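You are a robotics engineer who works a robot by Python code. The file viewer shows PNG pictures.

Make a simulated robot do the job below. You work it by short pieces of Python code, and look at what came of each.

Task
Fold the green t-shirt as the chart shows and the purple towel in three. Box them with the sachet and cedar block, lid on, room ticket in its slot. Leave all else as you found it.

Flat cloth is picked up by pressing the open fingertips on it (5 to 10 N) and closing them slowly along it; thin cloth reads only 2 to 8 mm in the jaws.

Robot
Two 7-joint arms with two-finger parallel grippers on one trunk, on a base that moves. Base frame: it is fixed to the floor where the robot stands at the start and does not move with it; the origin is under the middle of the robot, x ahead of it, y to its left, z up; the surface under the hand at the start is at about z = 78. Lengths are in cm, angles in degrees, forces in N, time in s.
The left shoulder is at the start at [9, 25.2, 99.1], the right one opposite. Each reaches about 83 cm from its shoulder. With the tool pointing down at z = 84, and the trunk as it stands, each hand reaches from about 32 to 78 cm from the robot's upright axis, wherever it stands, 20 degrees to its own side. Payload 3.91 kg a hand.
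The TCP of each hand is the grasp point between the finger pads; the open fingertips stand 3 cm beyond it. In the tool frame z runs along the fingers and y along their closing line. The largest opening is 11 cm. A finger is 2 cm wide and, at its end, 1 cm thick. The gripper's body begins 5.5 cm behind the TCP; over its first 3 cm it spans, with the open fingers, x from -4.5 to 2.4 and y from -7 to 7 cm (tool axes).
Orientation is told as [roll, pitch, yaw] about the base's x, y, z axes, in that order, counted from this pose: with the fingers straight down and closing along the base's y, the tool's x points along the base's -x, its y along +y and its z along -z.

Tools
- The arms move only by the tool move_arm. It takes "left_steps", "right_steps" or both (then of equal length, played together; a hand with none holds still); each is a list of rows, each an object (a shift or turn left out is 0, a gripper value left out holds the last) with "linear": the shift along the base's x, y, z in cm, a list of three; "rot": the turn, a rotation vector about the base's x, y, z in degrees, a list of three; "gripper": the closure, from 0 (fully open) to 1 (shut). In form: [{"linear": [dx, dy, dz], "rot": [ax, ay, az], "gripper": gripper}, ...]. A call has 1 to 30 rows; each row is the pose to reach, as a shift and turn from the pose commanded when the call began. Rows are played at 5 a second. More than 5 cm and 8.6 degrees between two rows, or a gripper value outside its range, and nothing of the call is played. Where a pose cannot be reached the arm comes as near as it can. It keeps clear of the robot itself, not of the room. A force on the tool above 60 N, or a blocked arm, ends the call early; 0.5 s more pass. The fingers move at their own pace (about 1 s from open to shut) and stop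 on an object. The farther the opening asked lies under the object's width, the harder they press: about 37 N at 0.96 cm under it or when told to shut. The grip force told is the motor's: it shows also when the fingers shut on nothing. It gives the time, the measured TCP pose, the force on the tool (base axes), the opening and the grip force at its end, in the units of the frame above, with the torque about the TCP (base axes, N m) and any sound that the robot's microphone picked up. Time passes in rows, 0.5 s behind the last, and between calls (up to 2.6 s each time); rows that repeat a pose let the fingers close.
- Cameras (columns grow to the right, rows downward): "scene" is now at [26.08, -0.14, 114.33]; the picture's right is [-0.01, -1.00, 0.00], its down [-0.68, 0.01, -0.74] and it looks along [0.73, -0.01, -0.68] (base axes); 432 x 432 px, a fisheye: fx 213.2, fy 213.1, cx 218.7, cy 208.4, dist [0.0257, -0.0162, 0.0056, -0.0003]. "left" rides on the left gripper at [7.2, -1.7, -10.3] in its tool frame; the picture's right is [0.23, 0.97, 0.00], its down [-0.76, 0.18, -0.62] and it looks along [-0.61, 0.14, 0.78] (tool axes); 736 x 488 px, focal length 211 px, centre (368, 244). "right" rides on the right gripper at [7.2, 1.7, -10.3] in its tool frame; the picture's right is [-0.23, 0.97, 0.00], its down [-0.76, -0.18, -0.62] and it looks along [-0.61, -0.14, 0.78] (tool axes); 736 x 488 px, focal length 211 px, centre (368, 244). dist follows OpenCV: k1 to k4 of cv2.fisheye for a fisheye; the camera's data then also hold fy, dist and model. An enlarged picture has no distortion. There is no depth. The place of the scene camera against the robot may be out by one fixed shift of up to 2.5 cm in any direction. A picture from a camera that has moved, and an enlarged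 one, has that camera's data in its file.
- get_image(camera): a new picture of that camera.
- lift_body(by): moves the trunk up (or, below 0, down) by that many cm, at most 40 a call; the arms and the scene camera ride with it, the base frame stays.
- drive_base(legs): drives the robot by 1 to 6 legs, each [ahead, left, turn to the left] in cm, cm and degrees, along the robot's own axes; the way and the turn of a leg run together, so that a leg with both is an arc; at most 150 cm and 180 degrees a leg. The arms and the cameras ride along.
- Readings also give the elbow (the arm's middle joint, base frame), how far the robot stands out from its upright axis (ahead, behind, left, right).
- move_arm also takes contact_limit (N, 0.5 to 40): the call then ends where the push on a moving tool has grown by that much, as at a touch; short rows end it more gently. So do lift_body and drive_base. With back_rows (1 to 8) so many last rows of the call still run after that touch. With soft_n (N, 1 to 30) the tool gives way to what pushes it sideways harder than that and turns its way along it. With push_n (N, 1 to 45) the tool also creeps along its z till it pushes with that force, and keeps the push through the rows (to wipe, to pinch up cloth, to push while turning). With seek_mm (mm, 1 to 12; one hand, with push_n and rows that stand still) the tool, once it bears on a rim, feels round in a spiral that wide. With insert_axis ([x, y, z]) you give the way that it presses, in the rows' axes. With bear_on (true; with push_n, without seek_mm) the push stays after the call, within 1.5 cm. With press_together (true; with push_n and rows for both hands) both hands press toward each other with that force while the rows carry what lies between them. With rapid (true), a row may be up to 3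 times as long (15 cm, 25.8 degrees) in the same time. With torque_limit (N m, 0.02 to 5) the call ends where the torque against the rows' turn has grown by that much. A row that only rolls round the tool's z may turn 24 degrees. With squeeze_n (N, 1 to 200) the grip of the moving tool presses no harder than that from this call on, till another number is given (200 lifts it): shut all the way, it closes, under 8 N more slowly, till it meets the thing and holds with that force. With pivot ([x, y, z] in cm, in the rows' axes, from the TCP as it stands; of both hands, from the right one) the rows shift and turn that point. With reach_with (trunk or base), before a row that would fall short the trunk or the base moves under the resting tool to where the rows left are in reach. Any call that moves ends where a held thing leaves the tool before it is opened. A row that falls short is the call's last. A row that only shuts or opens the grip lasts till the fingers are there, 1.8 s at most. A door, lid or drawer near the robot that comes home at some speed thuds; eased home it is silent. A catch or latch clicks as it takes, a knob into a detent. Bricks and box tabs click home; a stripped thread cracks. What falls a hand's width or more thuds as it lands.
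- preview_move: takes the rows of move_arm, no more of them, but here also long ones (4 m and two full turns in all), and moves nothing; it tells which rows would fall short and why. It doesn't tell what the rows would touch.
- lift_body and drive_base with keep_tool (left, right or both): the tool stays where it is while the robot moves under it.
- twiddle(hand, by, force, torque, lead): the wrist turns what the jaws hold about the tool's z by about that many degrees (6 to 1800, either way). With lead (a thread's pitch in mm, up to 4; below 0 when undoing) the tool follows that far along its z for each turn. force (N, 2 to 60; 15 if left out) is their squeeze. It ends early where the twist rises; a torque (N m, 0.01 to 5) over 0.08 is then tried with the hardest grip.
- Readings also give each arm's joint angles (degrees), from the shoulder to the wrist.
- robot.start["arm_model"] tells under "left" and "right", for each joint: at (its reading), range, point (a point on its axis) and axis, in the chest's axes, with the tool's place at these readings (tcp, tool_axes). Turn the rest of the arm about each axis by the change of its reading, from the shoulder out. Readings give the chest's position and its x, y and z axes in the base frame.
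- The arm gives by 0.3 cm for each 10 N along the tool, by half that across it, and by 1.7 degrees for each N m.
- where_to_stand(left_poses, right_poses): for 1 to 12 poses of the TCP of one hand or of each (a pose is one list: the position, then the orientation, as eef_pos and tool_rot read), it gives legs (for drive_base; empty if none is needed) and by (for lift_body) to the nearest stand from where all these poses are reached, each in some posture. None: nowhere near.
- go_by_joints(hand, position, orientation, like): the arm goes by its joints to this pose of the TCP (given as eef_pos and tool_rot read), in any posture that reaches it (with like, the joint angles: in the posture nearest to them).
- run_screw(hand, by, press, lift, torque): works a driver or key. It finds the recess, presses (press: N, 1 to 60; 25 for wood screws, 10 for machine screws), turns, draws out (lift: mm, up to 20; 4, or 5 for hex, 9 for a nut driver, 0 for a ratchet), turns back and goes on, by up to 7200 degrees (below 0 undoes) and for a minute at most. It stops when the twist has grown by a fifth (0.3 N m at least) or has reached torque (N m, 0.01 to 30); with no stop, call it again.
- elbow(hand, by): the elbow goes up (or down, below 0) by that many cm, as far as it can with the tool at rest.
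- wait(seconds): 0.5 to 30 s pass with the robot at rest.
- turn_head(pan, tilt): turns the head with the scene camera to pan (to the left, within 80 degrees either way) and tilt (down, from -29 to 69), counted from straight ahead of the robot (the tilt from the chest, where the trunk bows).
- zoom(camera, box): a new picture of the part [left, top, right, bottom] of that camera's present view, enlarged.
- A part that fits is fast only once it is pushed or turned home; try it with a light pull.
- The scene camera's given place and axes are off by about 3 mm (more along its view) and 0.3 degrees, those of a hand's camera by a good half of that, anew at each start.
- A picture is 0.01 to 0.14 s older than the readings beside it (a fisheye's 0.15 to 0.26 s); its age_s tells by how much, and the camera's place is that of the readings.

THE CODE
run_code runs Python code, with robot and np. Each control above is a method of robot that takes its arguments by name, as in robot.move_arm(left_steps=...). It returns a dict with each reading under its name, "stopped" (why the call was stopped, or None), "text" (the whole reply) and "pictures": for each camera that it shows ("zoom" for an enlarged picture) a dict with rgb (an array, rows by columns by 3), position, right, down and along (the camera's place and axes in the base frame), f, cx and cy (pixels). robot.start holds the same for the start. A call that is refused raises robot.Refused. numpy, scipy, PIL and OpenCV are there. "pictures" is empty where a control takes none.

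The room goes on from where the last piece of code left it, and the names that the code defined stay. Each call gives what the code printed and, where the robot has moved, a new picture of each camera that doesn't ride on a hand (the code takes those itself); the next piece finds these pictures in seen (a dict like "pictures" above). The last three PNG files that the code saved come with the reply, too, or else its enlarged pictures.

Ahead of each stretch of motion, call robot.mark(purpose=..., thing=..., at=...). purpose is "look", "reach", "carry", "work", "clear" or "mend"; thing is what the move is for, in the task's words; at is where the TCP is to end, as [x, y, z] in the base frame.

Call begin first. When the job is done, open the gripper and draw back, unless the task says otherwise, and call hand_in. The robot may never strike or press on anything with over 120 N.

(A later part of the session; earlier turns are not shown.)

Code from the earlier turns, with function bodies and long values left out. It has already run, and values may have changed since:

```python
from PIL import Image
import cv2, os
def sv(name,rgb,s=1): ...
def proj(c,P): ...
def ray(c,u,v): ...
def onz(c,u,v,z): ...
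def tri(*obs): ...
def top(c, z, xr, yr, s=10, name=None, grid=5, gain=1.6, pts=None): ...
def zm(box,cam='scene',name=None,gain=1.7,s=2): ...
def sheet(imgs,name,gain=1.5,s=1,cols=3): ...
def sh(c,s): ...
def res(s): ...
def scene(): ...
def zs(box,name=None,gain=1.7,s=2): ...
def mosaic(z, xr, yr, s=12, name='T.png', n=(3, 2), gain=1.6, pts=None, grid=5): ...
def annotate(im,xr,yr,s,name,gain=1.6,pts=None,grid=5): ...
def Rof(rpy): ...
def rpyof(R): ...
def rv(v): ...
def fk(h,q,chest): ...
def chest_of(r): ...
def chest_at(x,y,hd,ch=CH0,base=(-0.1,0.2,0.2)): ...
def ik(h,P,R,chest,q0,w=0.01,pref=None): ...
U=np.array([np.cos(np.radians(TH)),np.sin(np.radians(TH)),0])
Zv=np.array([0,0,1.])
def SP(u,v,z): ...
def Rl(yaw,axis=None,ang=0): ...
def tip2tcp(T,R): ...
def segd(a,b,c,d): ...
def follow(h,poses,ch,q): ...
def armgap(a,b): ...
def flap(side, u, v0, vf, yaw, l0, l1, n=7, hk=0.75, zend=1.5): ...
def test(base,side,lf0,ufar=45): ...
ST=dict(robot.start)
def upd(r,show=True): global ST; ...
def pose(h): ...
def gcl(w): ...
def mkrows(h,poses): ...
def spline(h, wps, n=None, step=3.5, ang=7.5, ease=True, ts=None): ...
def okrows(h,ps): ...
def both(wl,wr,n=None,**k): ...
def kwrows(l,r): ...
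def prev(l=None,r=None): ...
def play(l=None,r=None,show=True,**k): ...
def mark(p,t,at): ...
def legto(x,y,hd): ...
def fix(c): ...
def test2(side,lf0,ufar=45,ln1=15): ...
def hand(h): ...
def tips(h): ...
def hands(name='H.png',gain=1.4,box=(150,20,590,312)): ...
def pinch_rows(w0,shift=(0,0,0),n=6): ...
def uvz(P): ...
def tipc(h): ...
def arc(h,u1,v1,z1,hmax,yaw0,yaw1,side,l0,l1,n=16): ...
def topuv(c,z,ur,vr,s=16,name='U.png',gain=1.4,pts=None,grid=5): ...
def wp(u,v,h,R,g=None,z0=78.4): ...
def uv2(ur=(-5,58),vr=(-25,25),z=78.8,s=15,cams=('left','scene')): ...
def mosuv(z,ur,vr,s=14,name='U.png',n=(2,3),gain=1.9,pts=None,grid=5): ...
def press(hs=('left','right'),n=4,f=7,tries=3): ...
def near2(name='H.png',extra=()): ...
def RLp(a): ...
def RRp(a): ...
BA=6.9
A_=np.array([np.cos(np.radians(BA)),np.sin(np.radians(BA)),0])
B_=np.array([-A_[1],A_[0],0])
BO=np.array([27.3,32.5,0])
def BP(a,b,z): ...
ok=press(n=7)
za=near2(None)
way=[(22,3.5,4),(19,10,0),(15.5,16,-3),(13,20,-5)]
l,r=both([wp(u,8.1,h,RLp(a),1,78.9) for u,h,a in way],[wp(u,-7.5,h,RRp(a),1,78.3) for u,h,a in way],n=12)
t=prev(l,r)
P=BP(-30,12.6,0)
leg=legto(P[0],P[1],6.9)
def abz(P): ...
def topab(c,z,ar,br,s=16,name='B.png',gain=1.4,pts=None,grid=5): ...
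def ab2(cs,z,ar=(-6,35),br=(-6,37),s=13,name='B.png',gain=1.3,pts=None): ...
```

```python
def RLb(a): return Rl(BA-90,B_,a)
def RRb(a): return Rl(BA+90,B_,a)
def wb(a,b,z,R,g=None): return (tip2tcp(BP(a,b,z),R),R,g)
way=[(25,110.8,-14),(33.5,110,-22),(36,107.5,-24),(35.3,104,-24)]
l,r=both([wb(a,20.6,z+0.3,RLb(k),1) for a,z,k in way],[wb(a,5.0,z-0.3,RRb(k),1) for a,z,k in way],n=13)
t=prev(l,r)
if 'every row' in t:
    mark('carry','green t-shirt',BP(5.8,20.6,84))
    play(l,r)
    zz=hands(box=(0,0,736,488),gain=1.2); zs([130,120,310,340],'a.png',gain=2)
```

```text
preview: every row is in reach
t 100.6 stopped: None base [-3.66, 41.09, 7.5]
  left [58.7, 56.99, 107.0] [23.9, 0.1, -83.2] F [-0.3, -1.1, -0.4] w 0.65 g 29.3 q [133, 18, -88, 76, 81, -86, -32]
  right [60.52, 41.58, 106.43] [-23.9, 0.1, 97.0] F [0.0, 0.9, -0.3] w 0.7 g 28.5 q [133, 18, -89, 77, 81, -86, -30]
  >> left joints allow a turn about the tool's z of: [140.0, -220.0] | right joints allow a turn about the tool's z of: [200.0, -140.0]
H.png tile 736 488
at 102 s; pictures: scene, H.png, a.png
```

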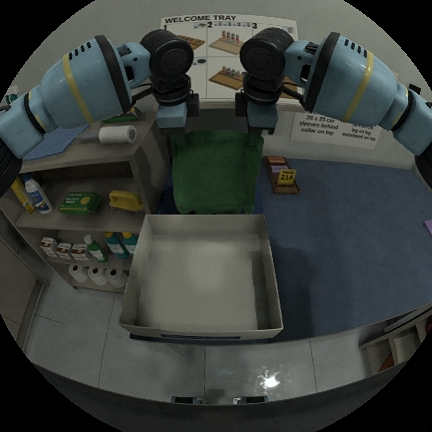

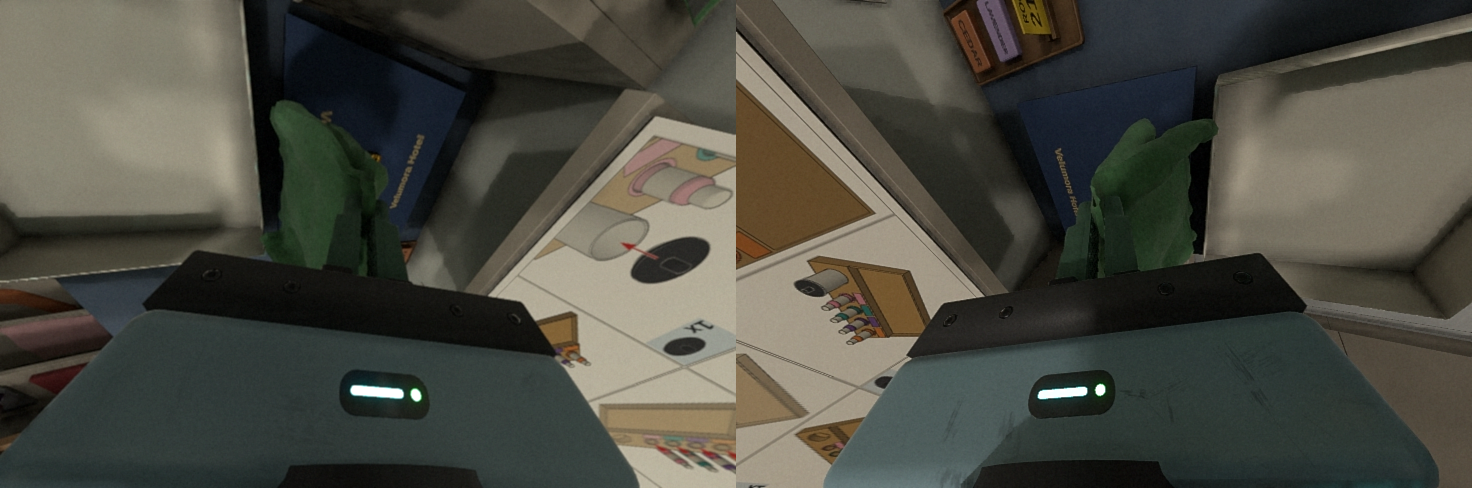

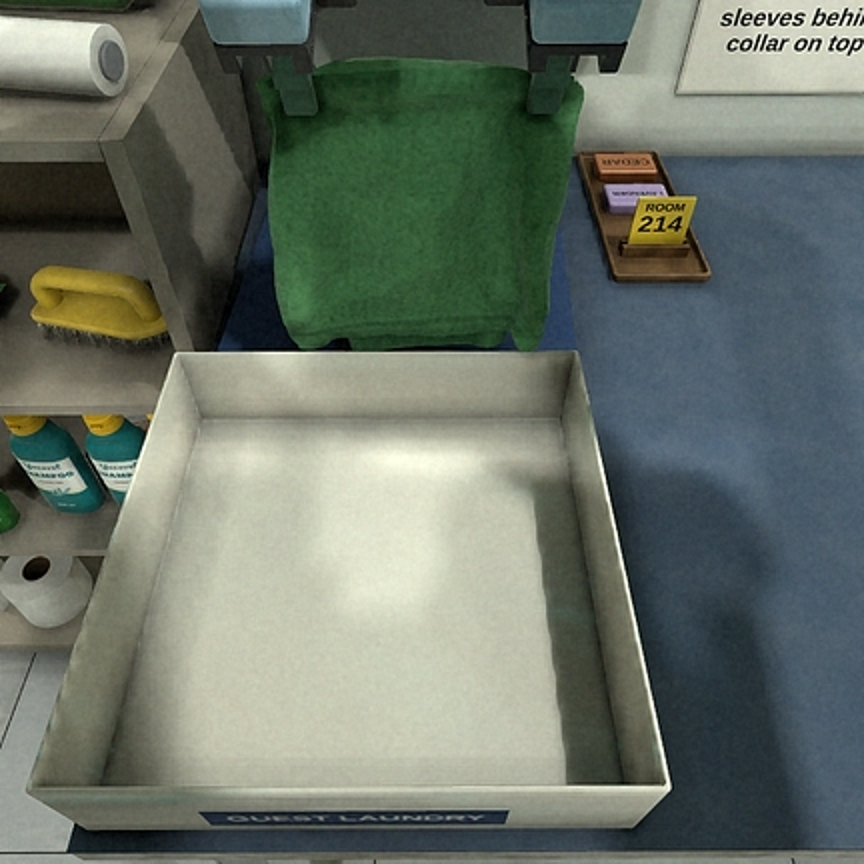

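```python
print(ST['time_s'],abz(tipc('left')).round(1),abz(tipc('right')).round(1))
way=[(36.6,101.6,-24),(32,97.6,-24),(26,95.3,-24),(21,92,-24),(18,87.7,-22),(14.5,84,-19),(10,82.3,-15),(7,81.7,-12)]
l,r=both([wb(a,20.6,z+0.3,RLb(k),1) for a,z,k in way],[wb(a,5.0,z-0.3,RRb(k),1) for a,z,k in way],n=22)
t=prev(l,r)
if 'every row' in t:
    mark('carry','green t-shirt',BP(7,20.6,84.7))
    play(l,r)
    zz=hands(box=(0,0,736,488),gain=1.2); zs([110,170,310,360],'a.png',gain=2)
```

```text
100.6 [ 35.3  20.5 104.3] [ 35.3   5.  103.7]
preview: every row is in reach
t 106.6 stopped: None base [-3.66, 41.09, 7.5]
  left [31.12, 53.71, 85.04] [12.3, 0.0, -82.9] F [0.0, -0.5, -0.2] w 0.65 g 29.7 q [115, 28, -102, 132, 66, -86, 16]
  right [32.99, 38.2, 84.3] [-12.4, -0.2, 96.6] F [0.1, 0.4, 0.2] w 0.7 g 28.6 q [114, 26, -102, 132, 65, -86, 19]
  >> left joints allow a turn about the tool's z of: [200.0, -170.0] | right joints allow a turn about the tool's z of: [170.0, -200.0]
H.png tile 736 488
at 107 s; pictures: scene, H.png, a.png
```

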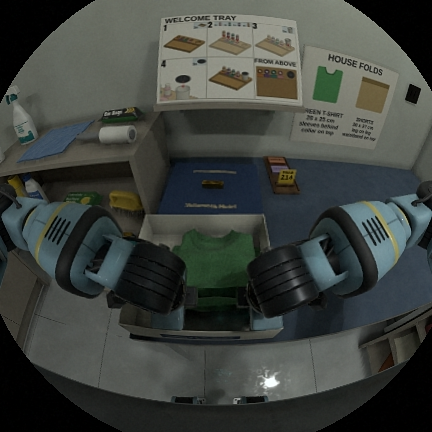

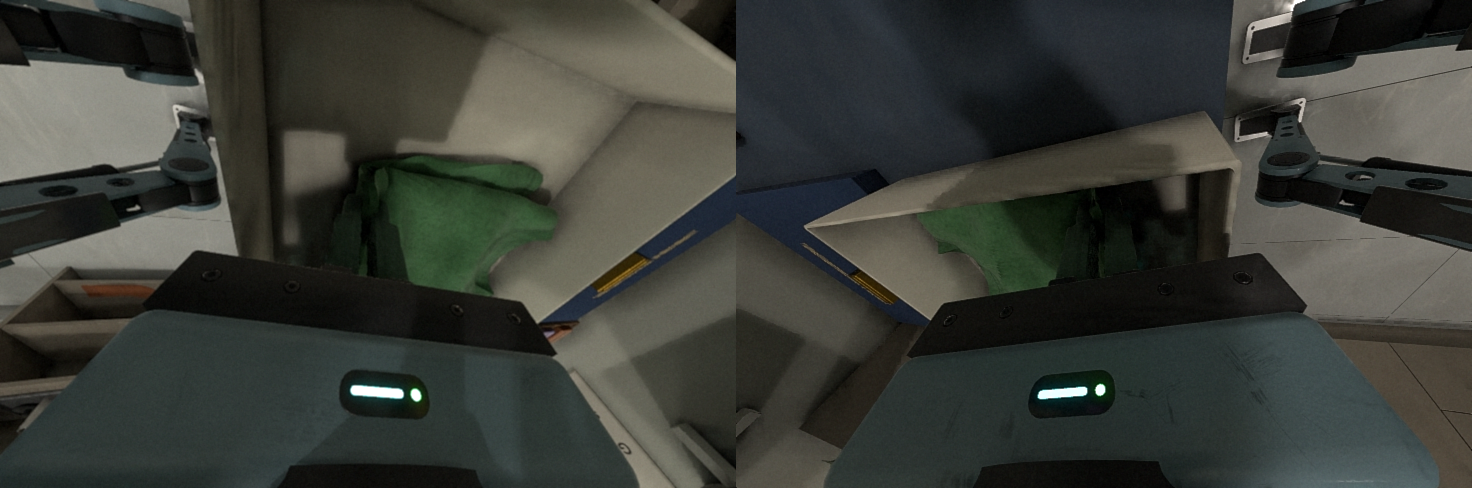

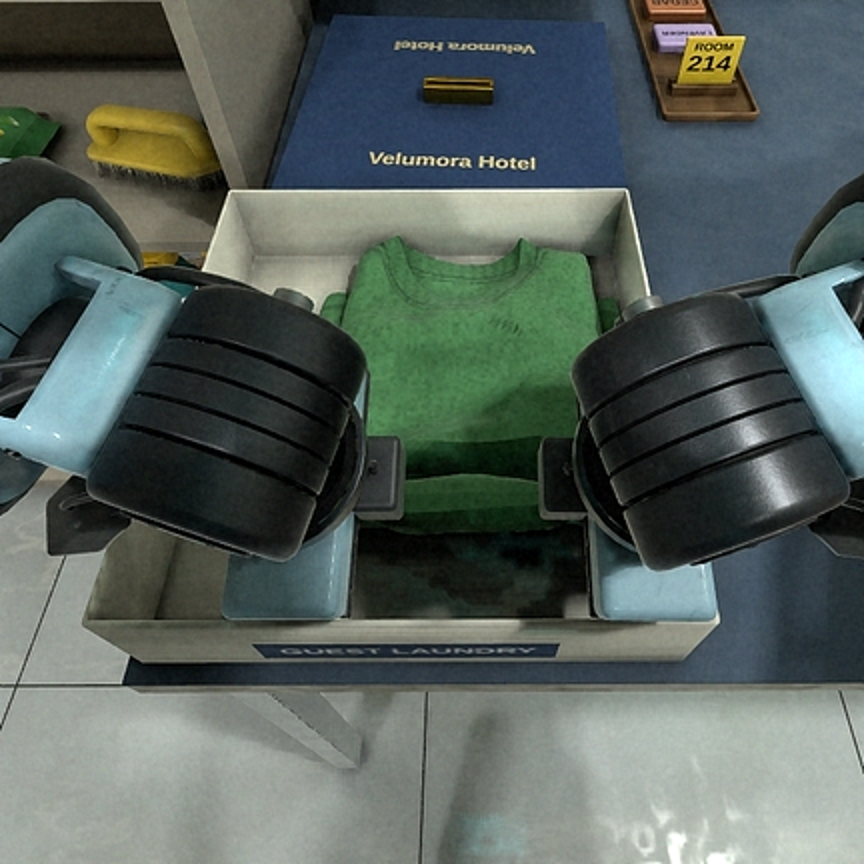

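```python
seq=[(6.2,81.4,-12,1),(5.6,81.1,-11,1),(5.6,81.0,-11,gcl(2)),(5.7,81.0,-10,gcl(3.2)),(5.7,81.6,-9,gcl(3.6)),(5.4,84,-8,gcl(3.8)),(5.2,87.5,-7,gcl(4)),(7,91.5,-5,gcl(4)),(10.5,94.5,-3,gcl(4)),(14.5,96,-1,gcl(4)),(17.5,96.5,0,gcl(4))]
l=[wb(a,20.6+max(0,i-6)*0.8,z+0.3,RLb(k),g) for i,(a,z,k,g) in enumerate(seq)]
r=[wb(a,5.0-max(0,i-6)*0.8,z-0.3,RRb(k),g) for i,(a,z,k,g) in enumerate(seq)]
print(okrows('left',l),okrows('right',r))
t=prev(l,r)
if 'every row' in t:
    mark('clear','green t-shirt',l[-1][0])
    play(l,r)
    zz=hands(box=(0,0,736,488),gain=1.2); zb_=zs([110,190,310,350],'a.png',gain=2)
    ab2([zb_,'left','right'],80.5,gain=1.5)
```

```text
True True
preview: every row is in reach
t 110.0 stopped: None base [-3.66, 41.09, 7.5]
  left [41.83, 58.29, 99.65] [-0.1, -0.1, -83.0] F [-0.3, -0.1, 0.0] w 4.02 g 0.1 q [127, 31, -86, 106, 99, -96, -16]
  right [44.49, 36.35, 99.22] [0.2, 0.1, 97.1] F [-0.2, 0.2, 0.1] w 4.02 g 0.0 q [127, 31, -87, 106, 98, -95, -14]
  >> left joints allow a turn about the tool's z of: [150.0, -190.0] | right joints allow a turn about the tool's z of: [190.0, -150.0]
H.png tile 736 488
at 110 s; pictures: scene, H.png, a.png, B.png
```

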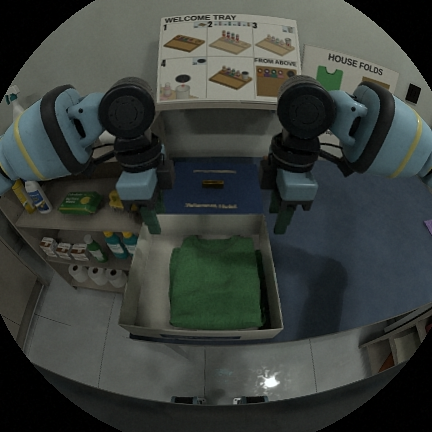

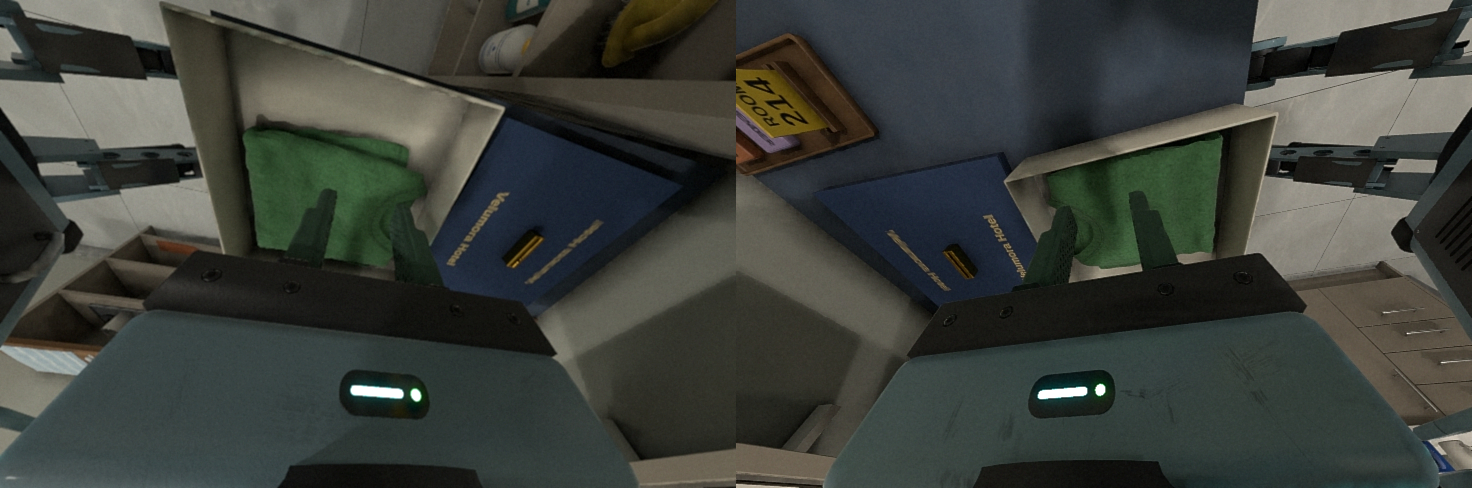

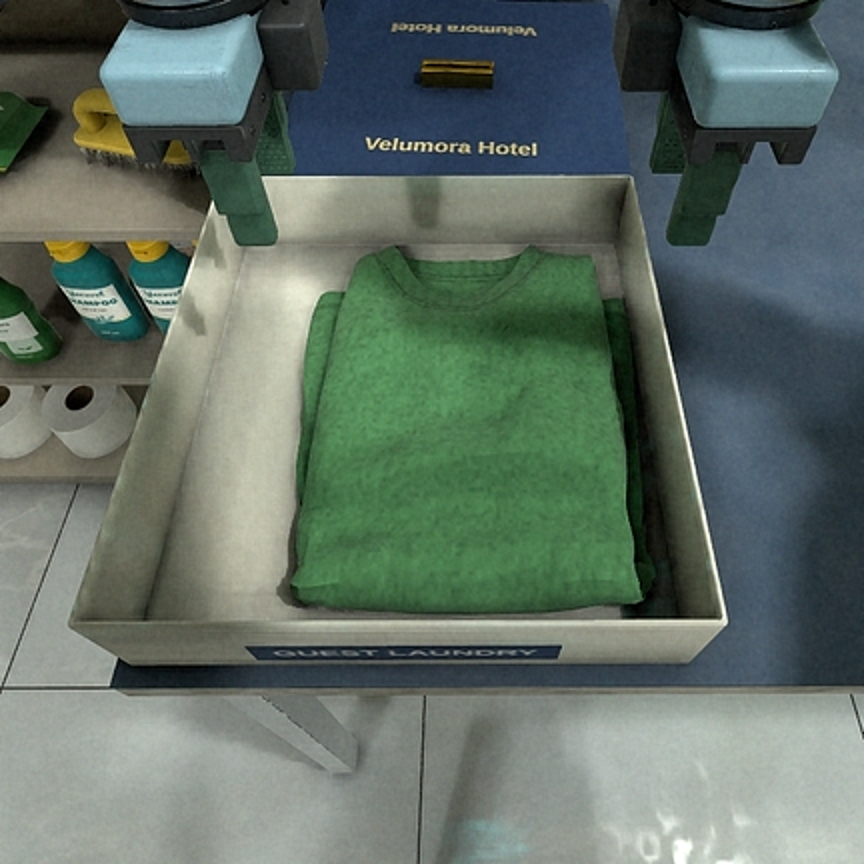

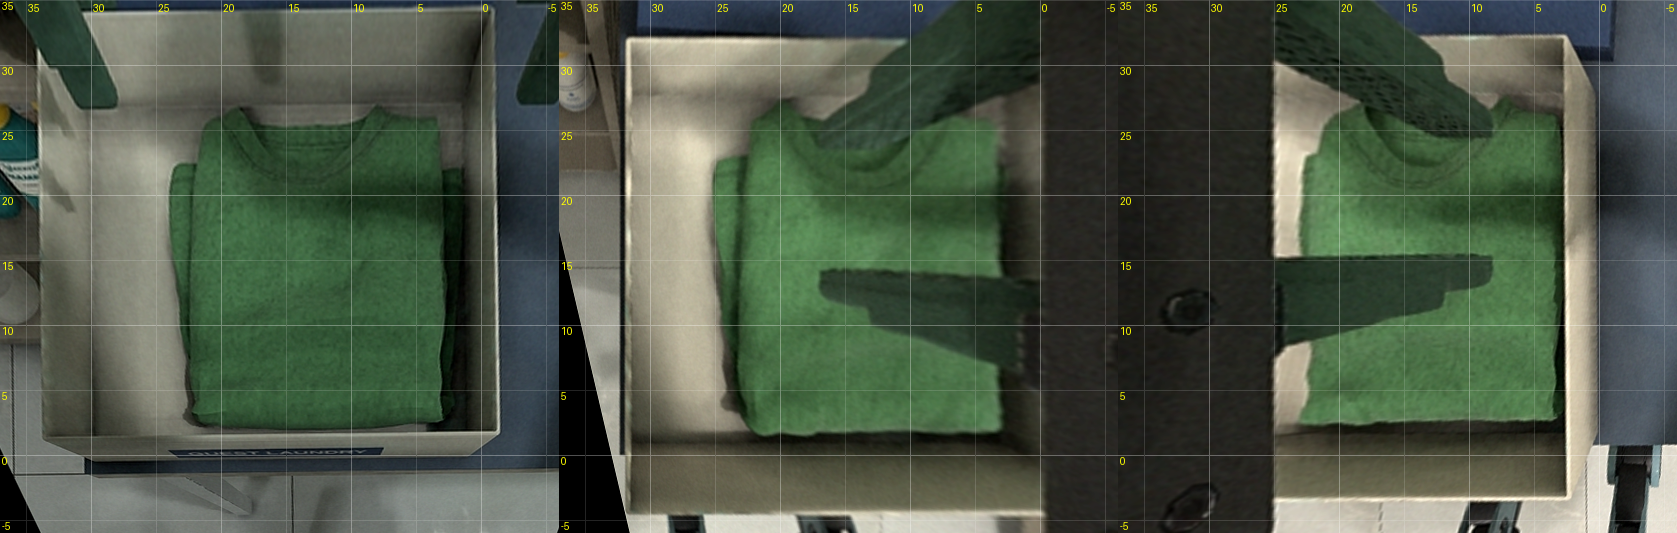

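```python
zl=zm([230,90,450,236],'left'); zs1=zs([160,230,210,280]); zs2=zs([235,230,285,280]); 
sheet([zl],'a.png',gain=1.6,s=1.6); sheet([zs1,zs2],'b.png',gain=2.2,s=1.8)
```

```text
a.png tile 1177 780
b.png tile 777 777
at 110 s; pictures: a.png, b.png
```

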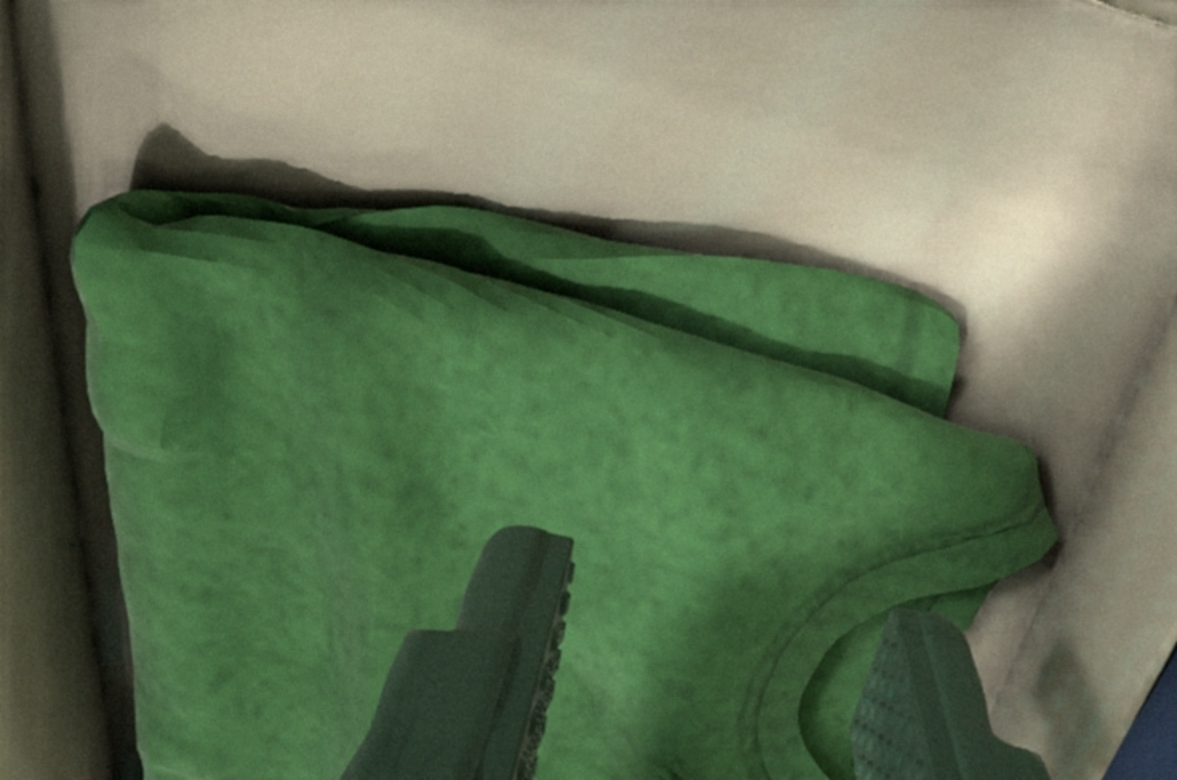

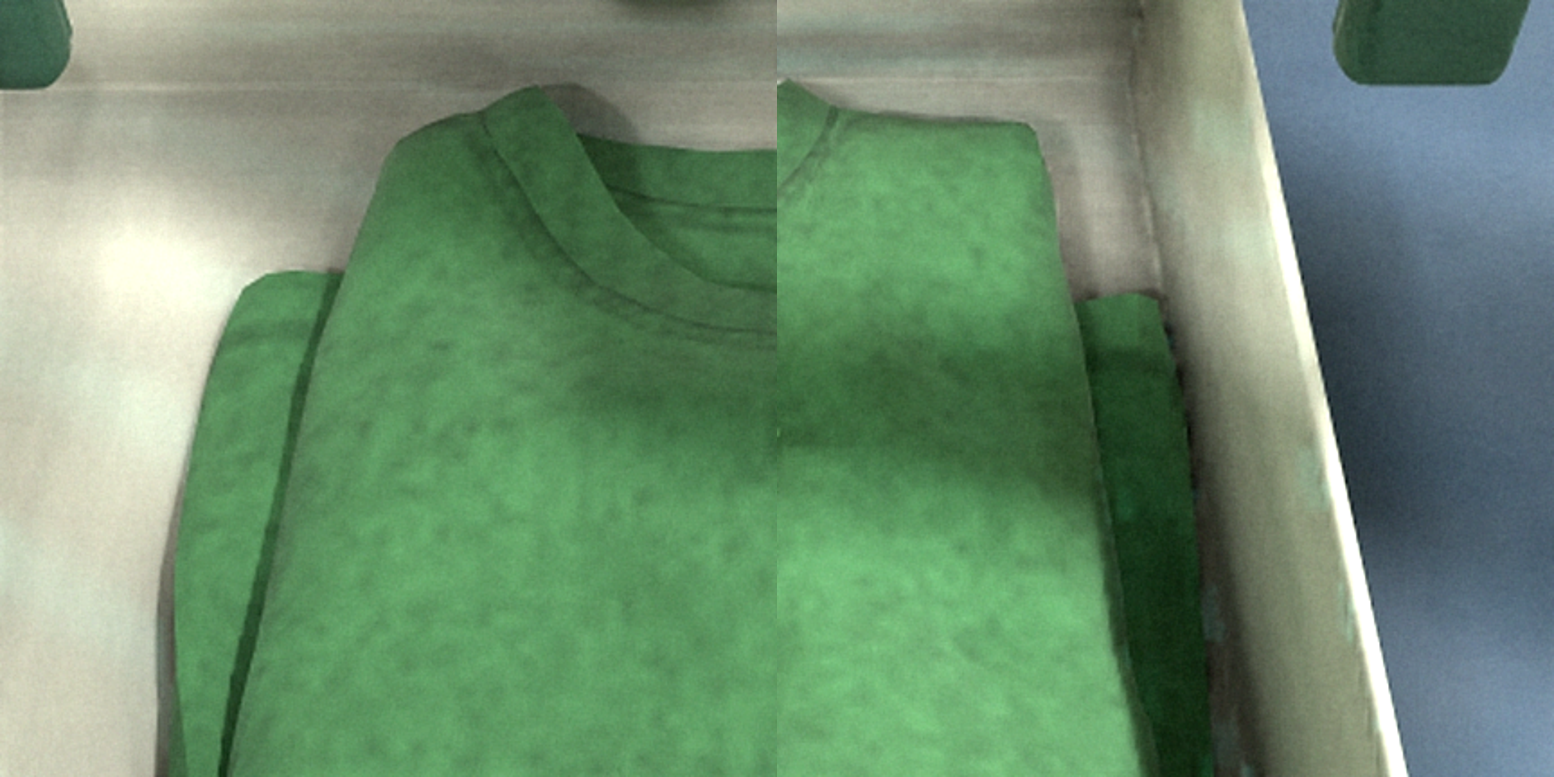

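```python
for nm,ob in dict(hemL=[(zl,958/1.6,322/1.6),(zs1,245/1.8,287/1.8)],collarL=[(zl,1057/1.6,540/1.6),(zs1,538/1.8,87/1.8)],shL=[(zl,1034/1.6,452/1.6),(zs1,397/1.8,143/1.8)],
   ).items():
    P,e=tri(*ob); print(nm,abz(P).round(1),np.round(e,2))
for z in (78.7,79.3):
    print(z,'L',abz(onz(zs1,178/1.8,540/1.8,z)).round(1),abz(onz(zs1,210/1.8,370/1.8,z)).round(1),'R',abz(onz(zs2,(1160-777)/1.8,298/1.8,z)).round(1),abz(onz(zs2,(1195-777)/1.8,500/1.8,z)).round(1),abz(onz(zs2,(1213-777)/1.8,760/1.8,z)).round(1))
print('floor corners',abz(onz(zb_,245/2,245/2,78.1)).round(1),abz(onz(zb_,618/2,245/2,78.1)).round(1))
print('rim',[abz(onz(zb_,u/2,v/2,86.3)).round(1) for u,v in((70,623),(728,622),(634,177))])
```

```text
hemL [23.4 24.2 78.4] [0.14 0.14]
collarL [28.4 19.  78.2] [0.09 0.09]
shL [26.4 21.6 78.9] [0.09 0.09]
78.7 L [18.  24.4 78.7] [21.5 24.4 78.7] R [23.2  1.  78.7] [19.   1.  78.7] [14.1  1.3 78.7]
79.3 L [17.7 24.2 79.3] [21.1 24.3 79.3] R [22.8  1.1 79.3] [18.6  1.1 79.3] [13.8  1.5 79.3]
floor corners [28.5 31.3 78.1] [28.8  0.6 78.1]
rim [array([ 0.1, 30.8, 86.3]), array([ 0.5,  0.3, 86.3]), array([28.8,  0.5, 86.3])]
at 110 s; pictures: none, as the robot has not moved
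```

```python
CH1=chest_of(ST); BS1=tuple(ST['robot x, y, heading']); print(ST['stands out'],ST['right_elbow'])
def wall(P): return P[1]-(-64.6+(P[0]-50)*0.1225)
TA=6.0; TU=np.array([np.cos(np.radians(TA)),np.sin(np.radians(TA)),0])
for base in((14,-6,-28),(17,-6,-25),(19,-6,-22),(19,-4,-28),(16,-8,-20)):
    ch=chest_at(*base,ch=CH1,base=BS1); o=[]
    for h,T,yw in(('left',[66.5,-38.7,78.3],TA-90),('right',[68.3,-55,78.3],TA+90)):
        R=Rl(yw,-TU,22); P=tip2tcp(T,R)
        q,e,ea,pts=ik(h,P,R,ch,[120,10,-85,60,90,-90,-20]); o.append((q,e,ea,pts,P))
        print(base,h,q.round(),round(e,1),'elbow',pts[3].round(),round(wall(pts[3]),1))
    # right elbow as it rides now
    P,R,pts=fk('right',ST['right_joint angles'],ch); print('   gap',round(armgap(*o),1),'riding elbow to wall',round(wall(pts[3]),1),P.round())
```

```text
[53.0, 30.0, 46.0, 46.0] [37.79, 6.39, 115.19]
(14, -6, -28) left [103.   9. -87.  68.  74. -63.   4.] 0.0 elbow [ 61.  -0. 102.] 63.1
(14, -6, -28) right [ 112.    4. -104.   38.   74.  -76.  -85.] 0.0 elbow [ 37. -47. 106.] 19.4
   gap 15.2 riding elbow to wall 9.0 [ 50. -38.  99.]
(17, -6, -25) left [103.   5. -87.  70.  72. -64.   7.] 0.0 elbow [ 63.   0. 102.] 63.1
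(17, -6, -25) right [ 114.   18. -105.   61.   72.  -78.  -73.] 0.0 elbow [ 38. -53. 107.] 13.4
   gap 15.2 riding elbow to wall 9.1 [ 55. -36.  99.]
(19, -6, -22) left [103.   0. -88.  69.  71. -64.   8.] 0.0 elbow [ 63.   0. 102.] 63.1
(19, -6, -22) right [ 115.   28. -106.   73.   71.  -79.  -67.] 0.0 elbow [ 39. -56. 108.] 10.3
   gap 15.2 riding elbow to wall 9.4 [ 59. -34.  99.]
(19, -4, -28) left [103.   6. -87.  73.  70. -65.  12.] 0.0 elbow [ 65.   0. 102.] 62.9
(19, -4, -28) right [ 114.   18. -106.   61.   72.  -77.  -76.] 0.0 elbow [ 38. -51. 107.] 14.7
   gap 15.2 riding elbow to wall 10.4 [ 55. -36.  99.]
(16, -8, -20) left [103.   1. -88.  66.  74. -63.   1.] 0.0 elbow [ 60.  -0. 102.] 63.0
(16, -8, -20) right [ 115.   25. -106.   68.   72.  -80.  -68.] 0.0 elbow [ 39. -55. 108.] 10.4
   gap 15.2 riding elbow to wall 8.3 [ 57. -34.  99.]
at 110 s; pictures: none, as the robot has not moved
```

```python
leg=legto(15.5,-5,-26); print(leg)
mark('reach','purple towel',[68.3,-55,81])
upd(robot.drive_base(legs=[leg]))
print(ST['right_elbow'],wall(ST['right_elbow']))
M=mosaic(78.3,(30,85),(-72,-22),18,'T0.png',n=(2,2),gain=1.8)
zz=hands(box=(0,0,736,488),gain=1.2)
```

```text
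[26.7, -43.0, -33.5]
t 114.1 stopped: None base [15.91, -4.56, -25.8]
  left [63.73, -15.11, 99.67] [-0.1, 0.0, -116.2] F [-0.1, 0.2, 0.0] w 4.02 g 0.1 q [127, 31, -86, 106, 99, -96, -16]
  right [53.93, -34.91, 99.22] [0.2, 0.0, 63.9] F [-0.1, -0.1, 0.3] w 4.02 g 0.1 q [127, 31, -87, 106, 98, -95, -14]
[32.0, -56.31, 115.21] 10.49499999999999
H.png tile 736 488
at 114 s; pictures: scene, T0.png, H.png
```

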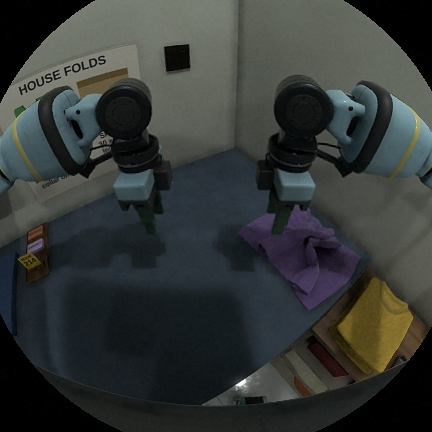

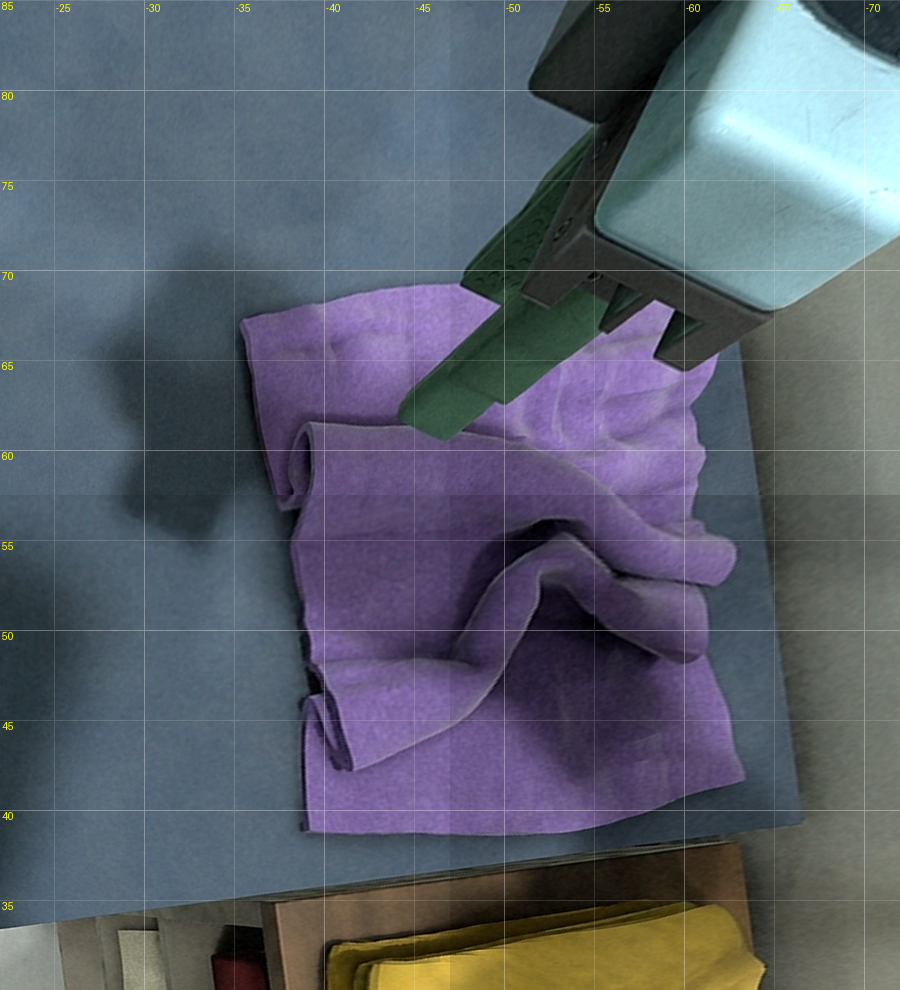

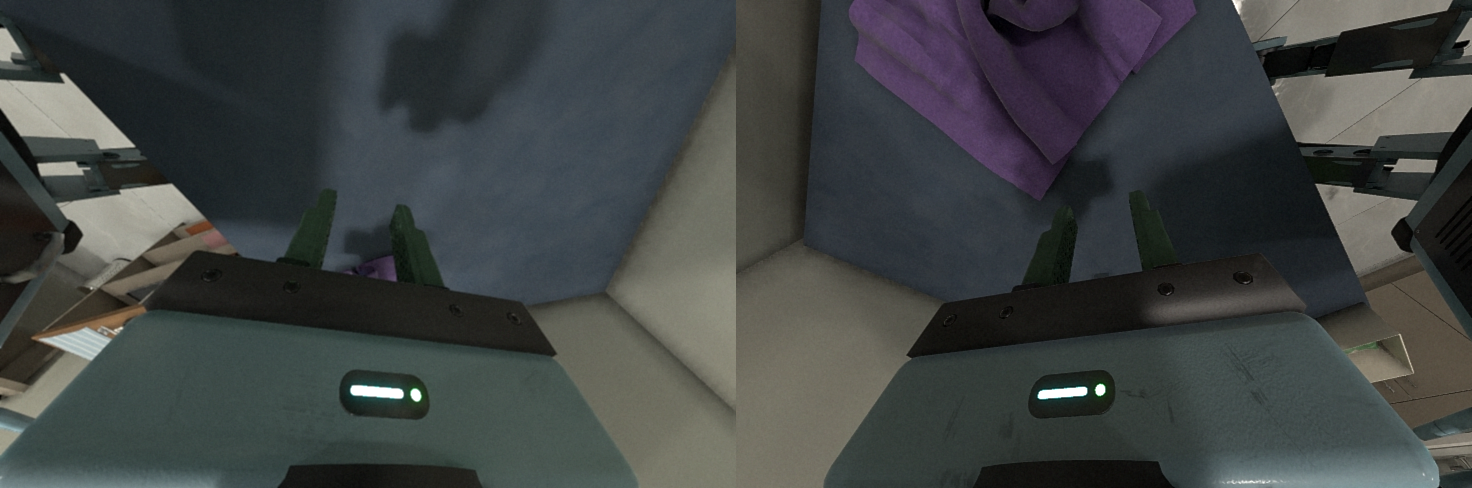

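```python
Rc=hand('right'); top(Rc,78.2,(45,90),(-72,-27),18,'T1.png',gain=1.7)
print([onz(Rc,u,v,77.8).round(1) for u,v in((84,2),(77,120),(69,243))],[wall(onz(Rc,u,v,77.8)).round(1) for u,v in((84,2),(77,120),(69,243))])
zt=zs([230,195,370,315],'a.png',gain=2.0)
```

```text
[array([ 67.5, -63.2,  77.8]), array([ 81.3, -61.3,  77.8]), array([108.9, -57.5,  77.8])] [np.float64(-0.8), np.float64(-0.5), np.float64(-0.1)]
at 114 s; pictures: T1.png, a.png
```

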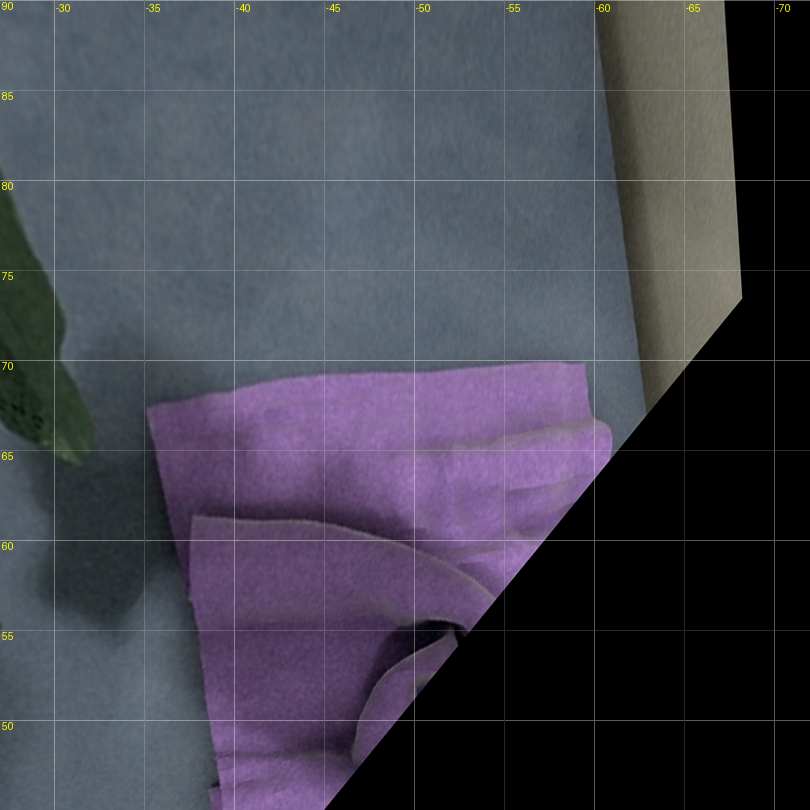

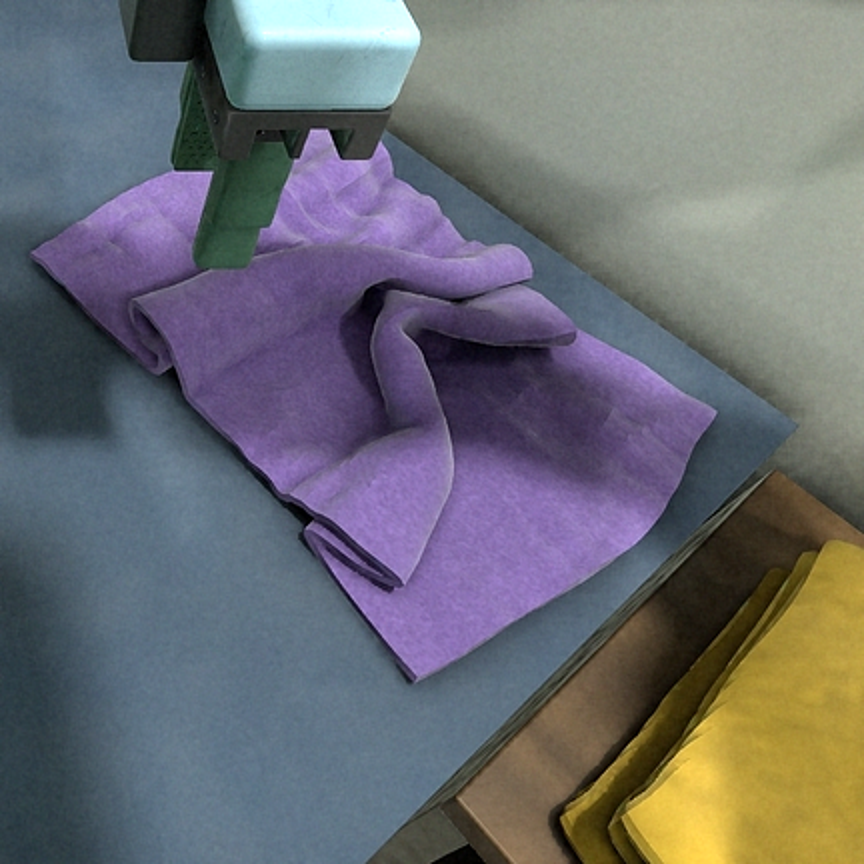

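```python
TV=np.array([-TU[1],TU[0],0]); W0=4.0
def RT(h,lean,tilt=3): return rv(-TU*lean)@rv(TV*tilt)@Rof([0,0,TA+(-90 if h=='left' else 90)])
TL=np.array([68.1,-38.3,0])-1.4*TU; TR=np.array([69.7,-55.6,0])-1.4*TU
RL=RT('left',20); RR=RT('right',22); g=gcl(W0)
def wt(T,z,R,g=None,back=0): return (tip2tcp(np.array([T[0],T[1],z]),R)-back*R[:,2],R,g)
l,r=both([wt(TL,78.9,RT('left',16),g,9),wt(TL,78.9,RL,g,1.5)],[wt(TR,78.3,RT('right',19),g,9),wt(TR,78.3,RR,g,1.5)],n=14)
print(okrows('left',l),okrows('right',r))
cam=np.array([9.7,1.7,-8.0]); print('camera to wall',min(wall(p[0]+p[1]@cam) for p in r).round(1))
t=prev(l+[wt(TL,78.4,RL)],r+[wt(TR,77.8,RR)])
if 'every row' in t:
    mark('reach','purple towel, far edge',r[-1][0])
    play(l,r); print(ST['right_elbow'],wall(ST['right_elbow']),[p.round(1) for p in tips('left')+tips('right')])
    near2(); zz=hands('G.png',box=(0,0,736,488),gain=1.2)
```

```text
True True
camera to wall 2.3
preview: every row is in reach
t 118.0 stopped: None base [15.92, -4.53, -25.8]
  left [66.79, -36.79, 83.25] [-2.9, -20.2, -84.0] F [0.0, 0.4, -0.3] w 4.02 g 0.0 q [108, 4, -91, 64, 83, -64, 2]
  right [68.41, -53.96, 82.5] [2.7, 22.0, 96.0] F [-0.1, 0.0, 0.1] w 4.02 g 0.2 q [114, 14, -102, 50, 73, -82, -81]
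  >> left joints allow a turn about the tool's z of: [170.0, -170.0] | right joints allow a turn about the tool's z of: [260.0, -90.0]
[38.6, -49.31, 107.21] 16.686499999999995 [array([ 64.7, -38. ,  80.5]), array([ 68.7, -37.7,  80.3]), array([ 70.4, -54.9,  79.6]), array([ 66.4, -55.3,  79.8])]
H.png tile 736 488
G.png tile 736 488
at 118 s; pictures: scene, H.png, G.png
```

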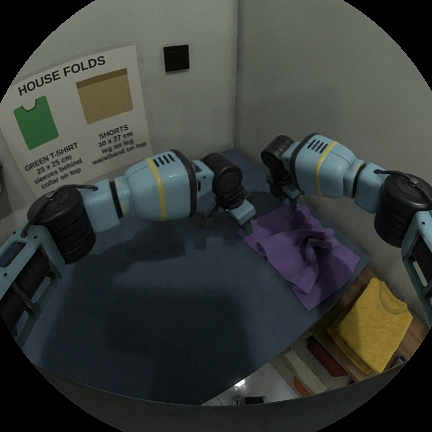

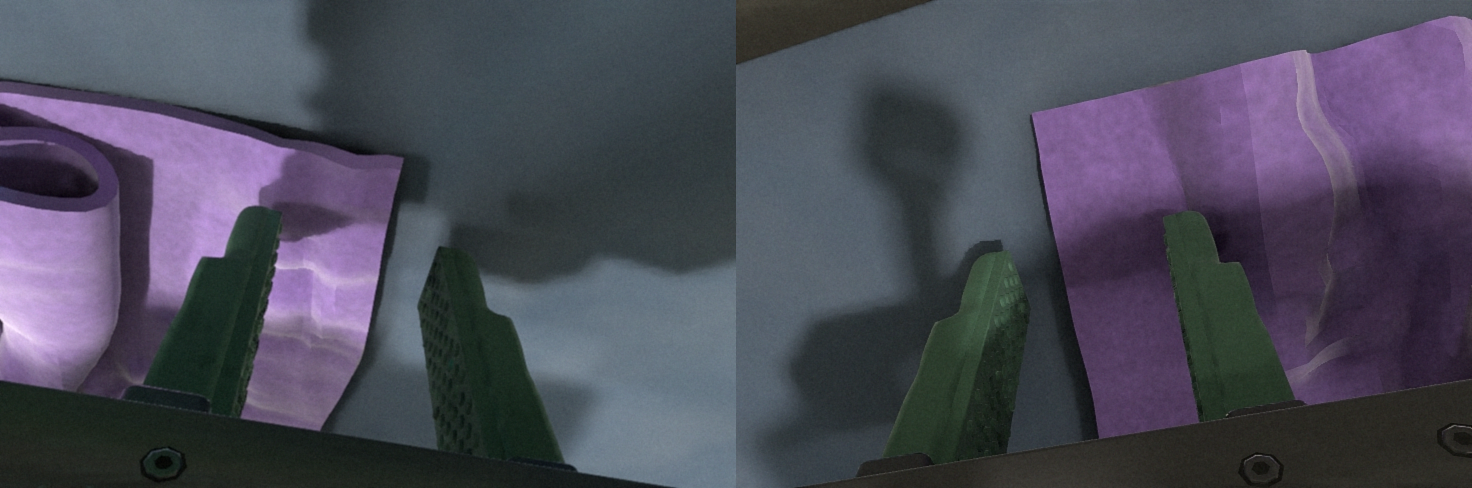

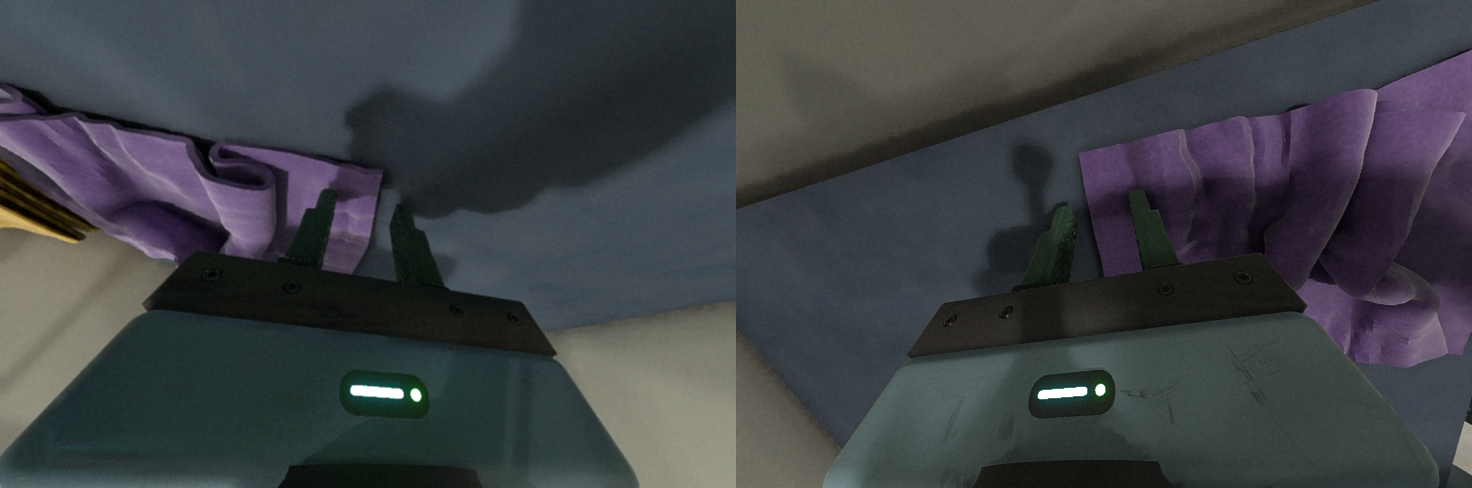

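```python
mark('work','purple towel, pinch far edge',[67,-54.5,81])
ok=press(n=7)
za=near2(None)
if ok:
    pr=pinch_rows(4.0,-1.5*TU,5); pr=pr+[pr[-1]]*2
    r_=upd(robot.move_arm(left_steps=pr,right_steps=pr,push_n=7))
near2(extra=za);
```

```text
press [5.9 5.7] [array([ 21.99, -35.7 ,  79.17]), array([ 25.99, -35.96,  78.97]), array([ 24.99, -53.36,  78.2 ]), array([ 20.98, -53.09,  78.38])]
t 121.6 stopped: None base [15.92, -4.52, -25.7]
  left [65.41, -37.64, 81.92] [-2.4, -20.5, -84.0] F [3.7, 0.0, 8.0] w 0.57 g 5.9 q [107, 2, -91, 64, 81, -62, 4]
  right [66.99, -54.76, 81.13] [2.6, 22.4, 95.7] F [3.1, 0.0, 6.8] w 0.32 g 36.5 q [112, 17, -102, 54, 71, -81, -79]
  >> left joints allow a turn about the tool's z of: [170.0, -170.0] | right joints allow a turn about the tool's z of: [260.0, -90.0]
H.png tile 736 488
at 122 s; pictures: scene, H.png
```

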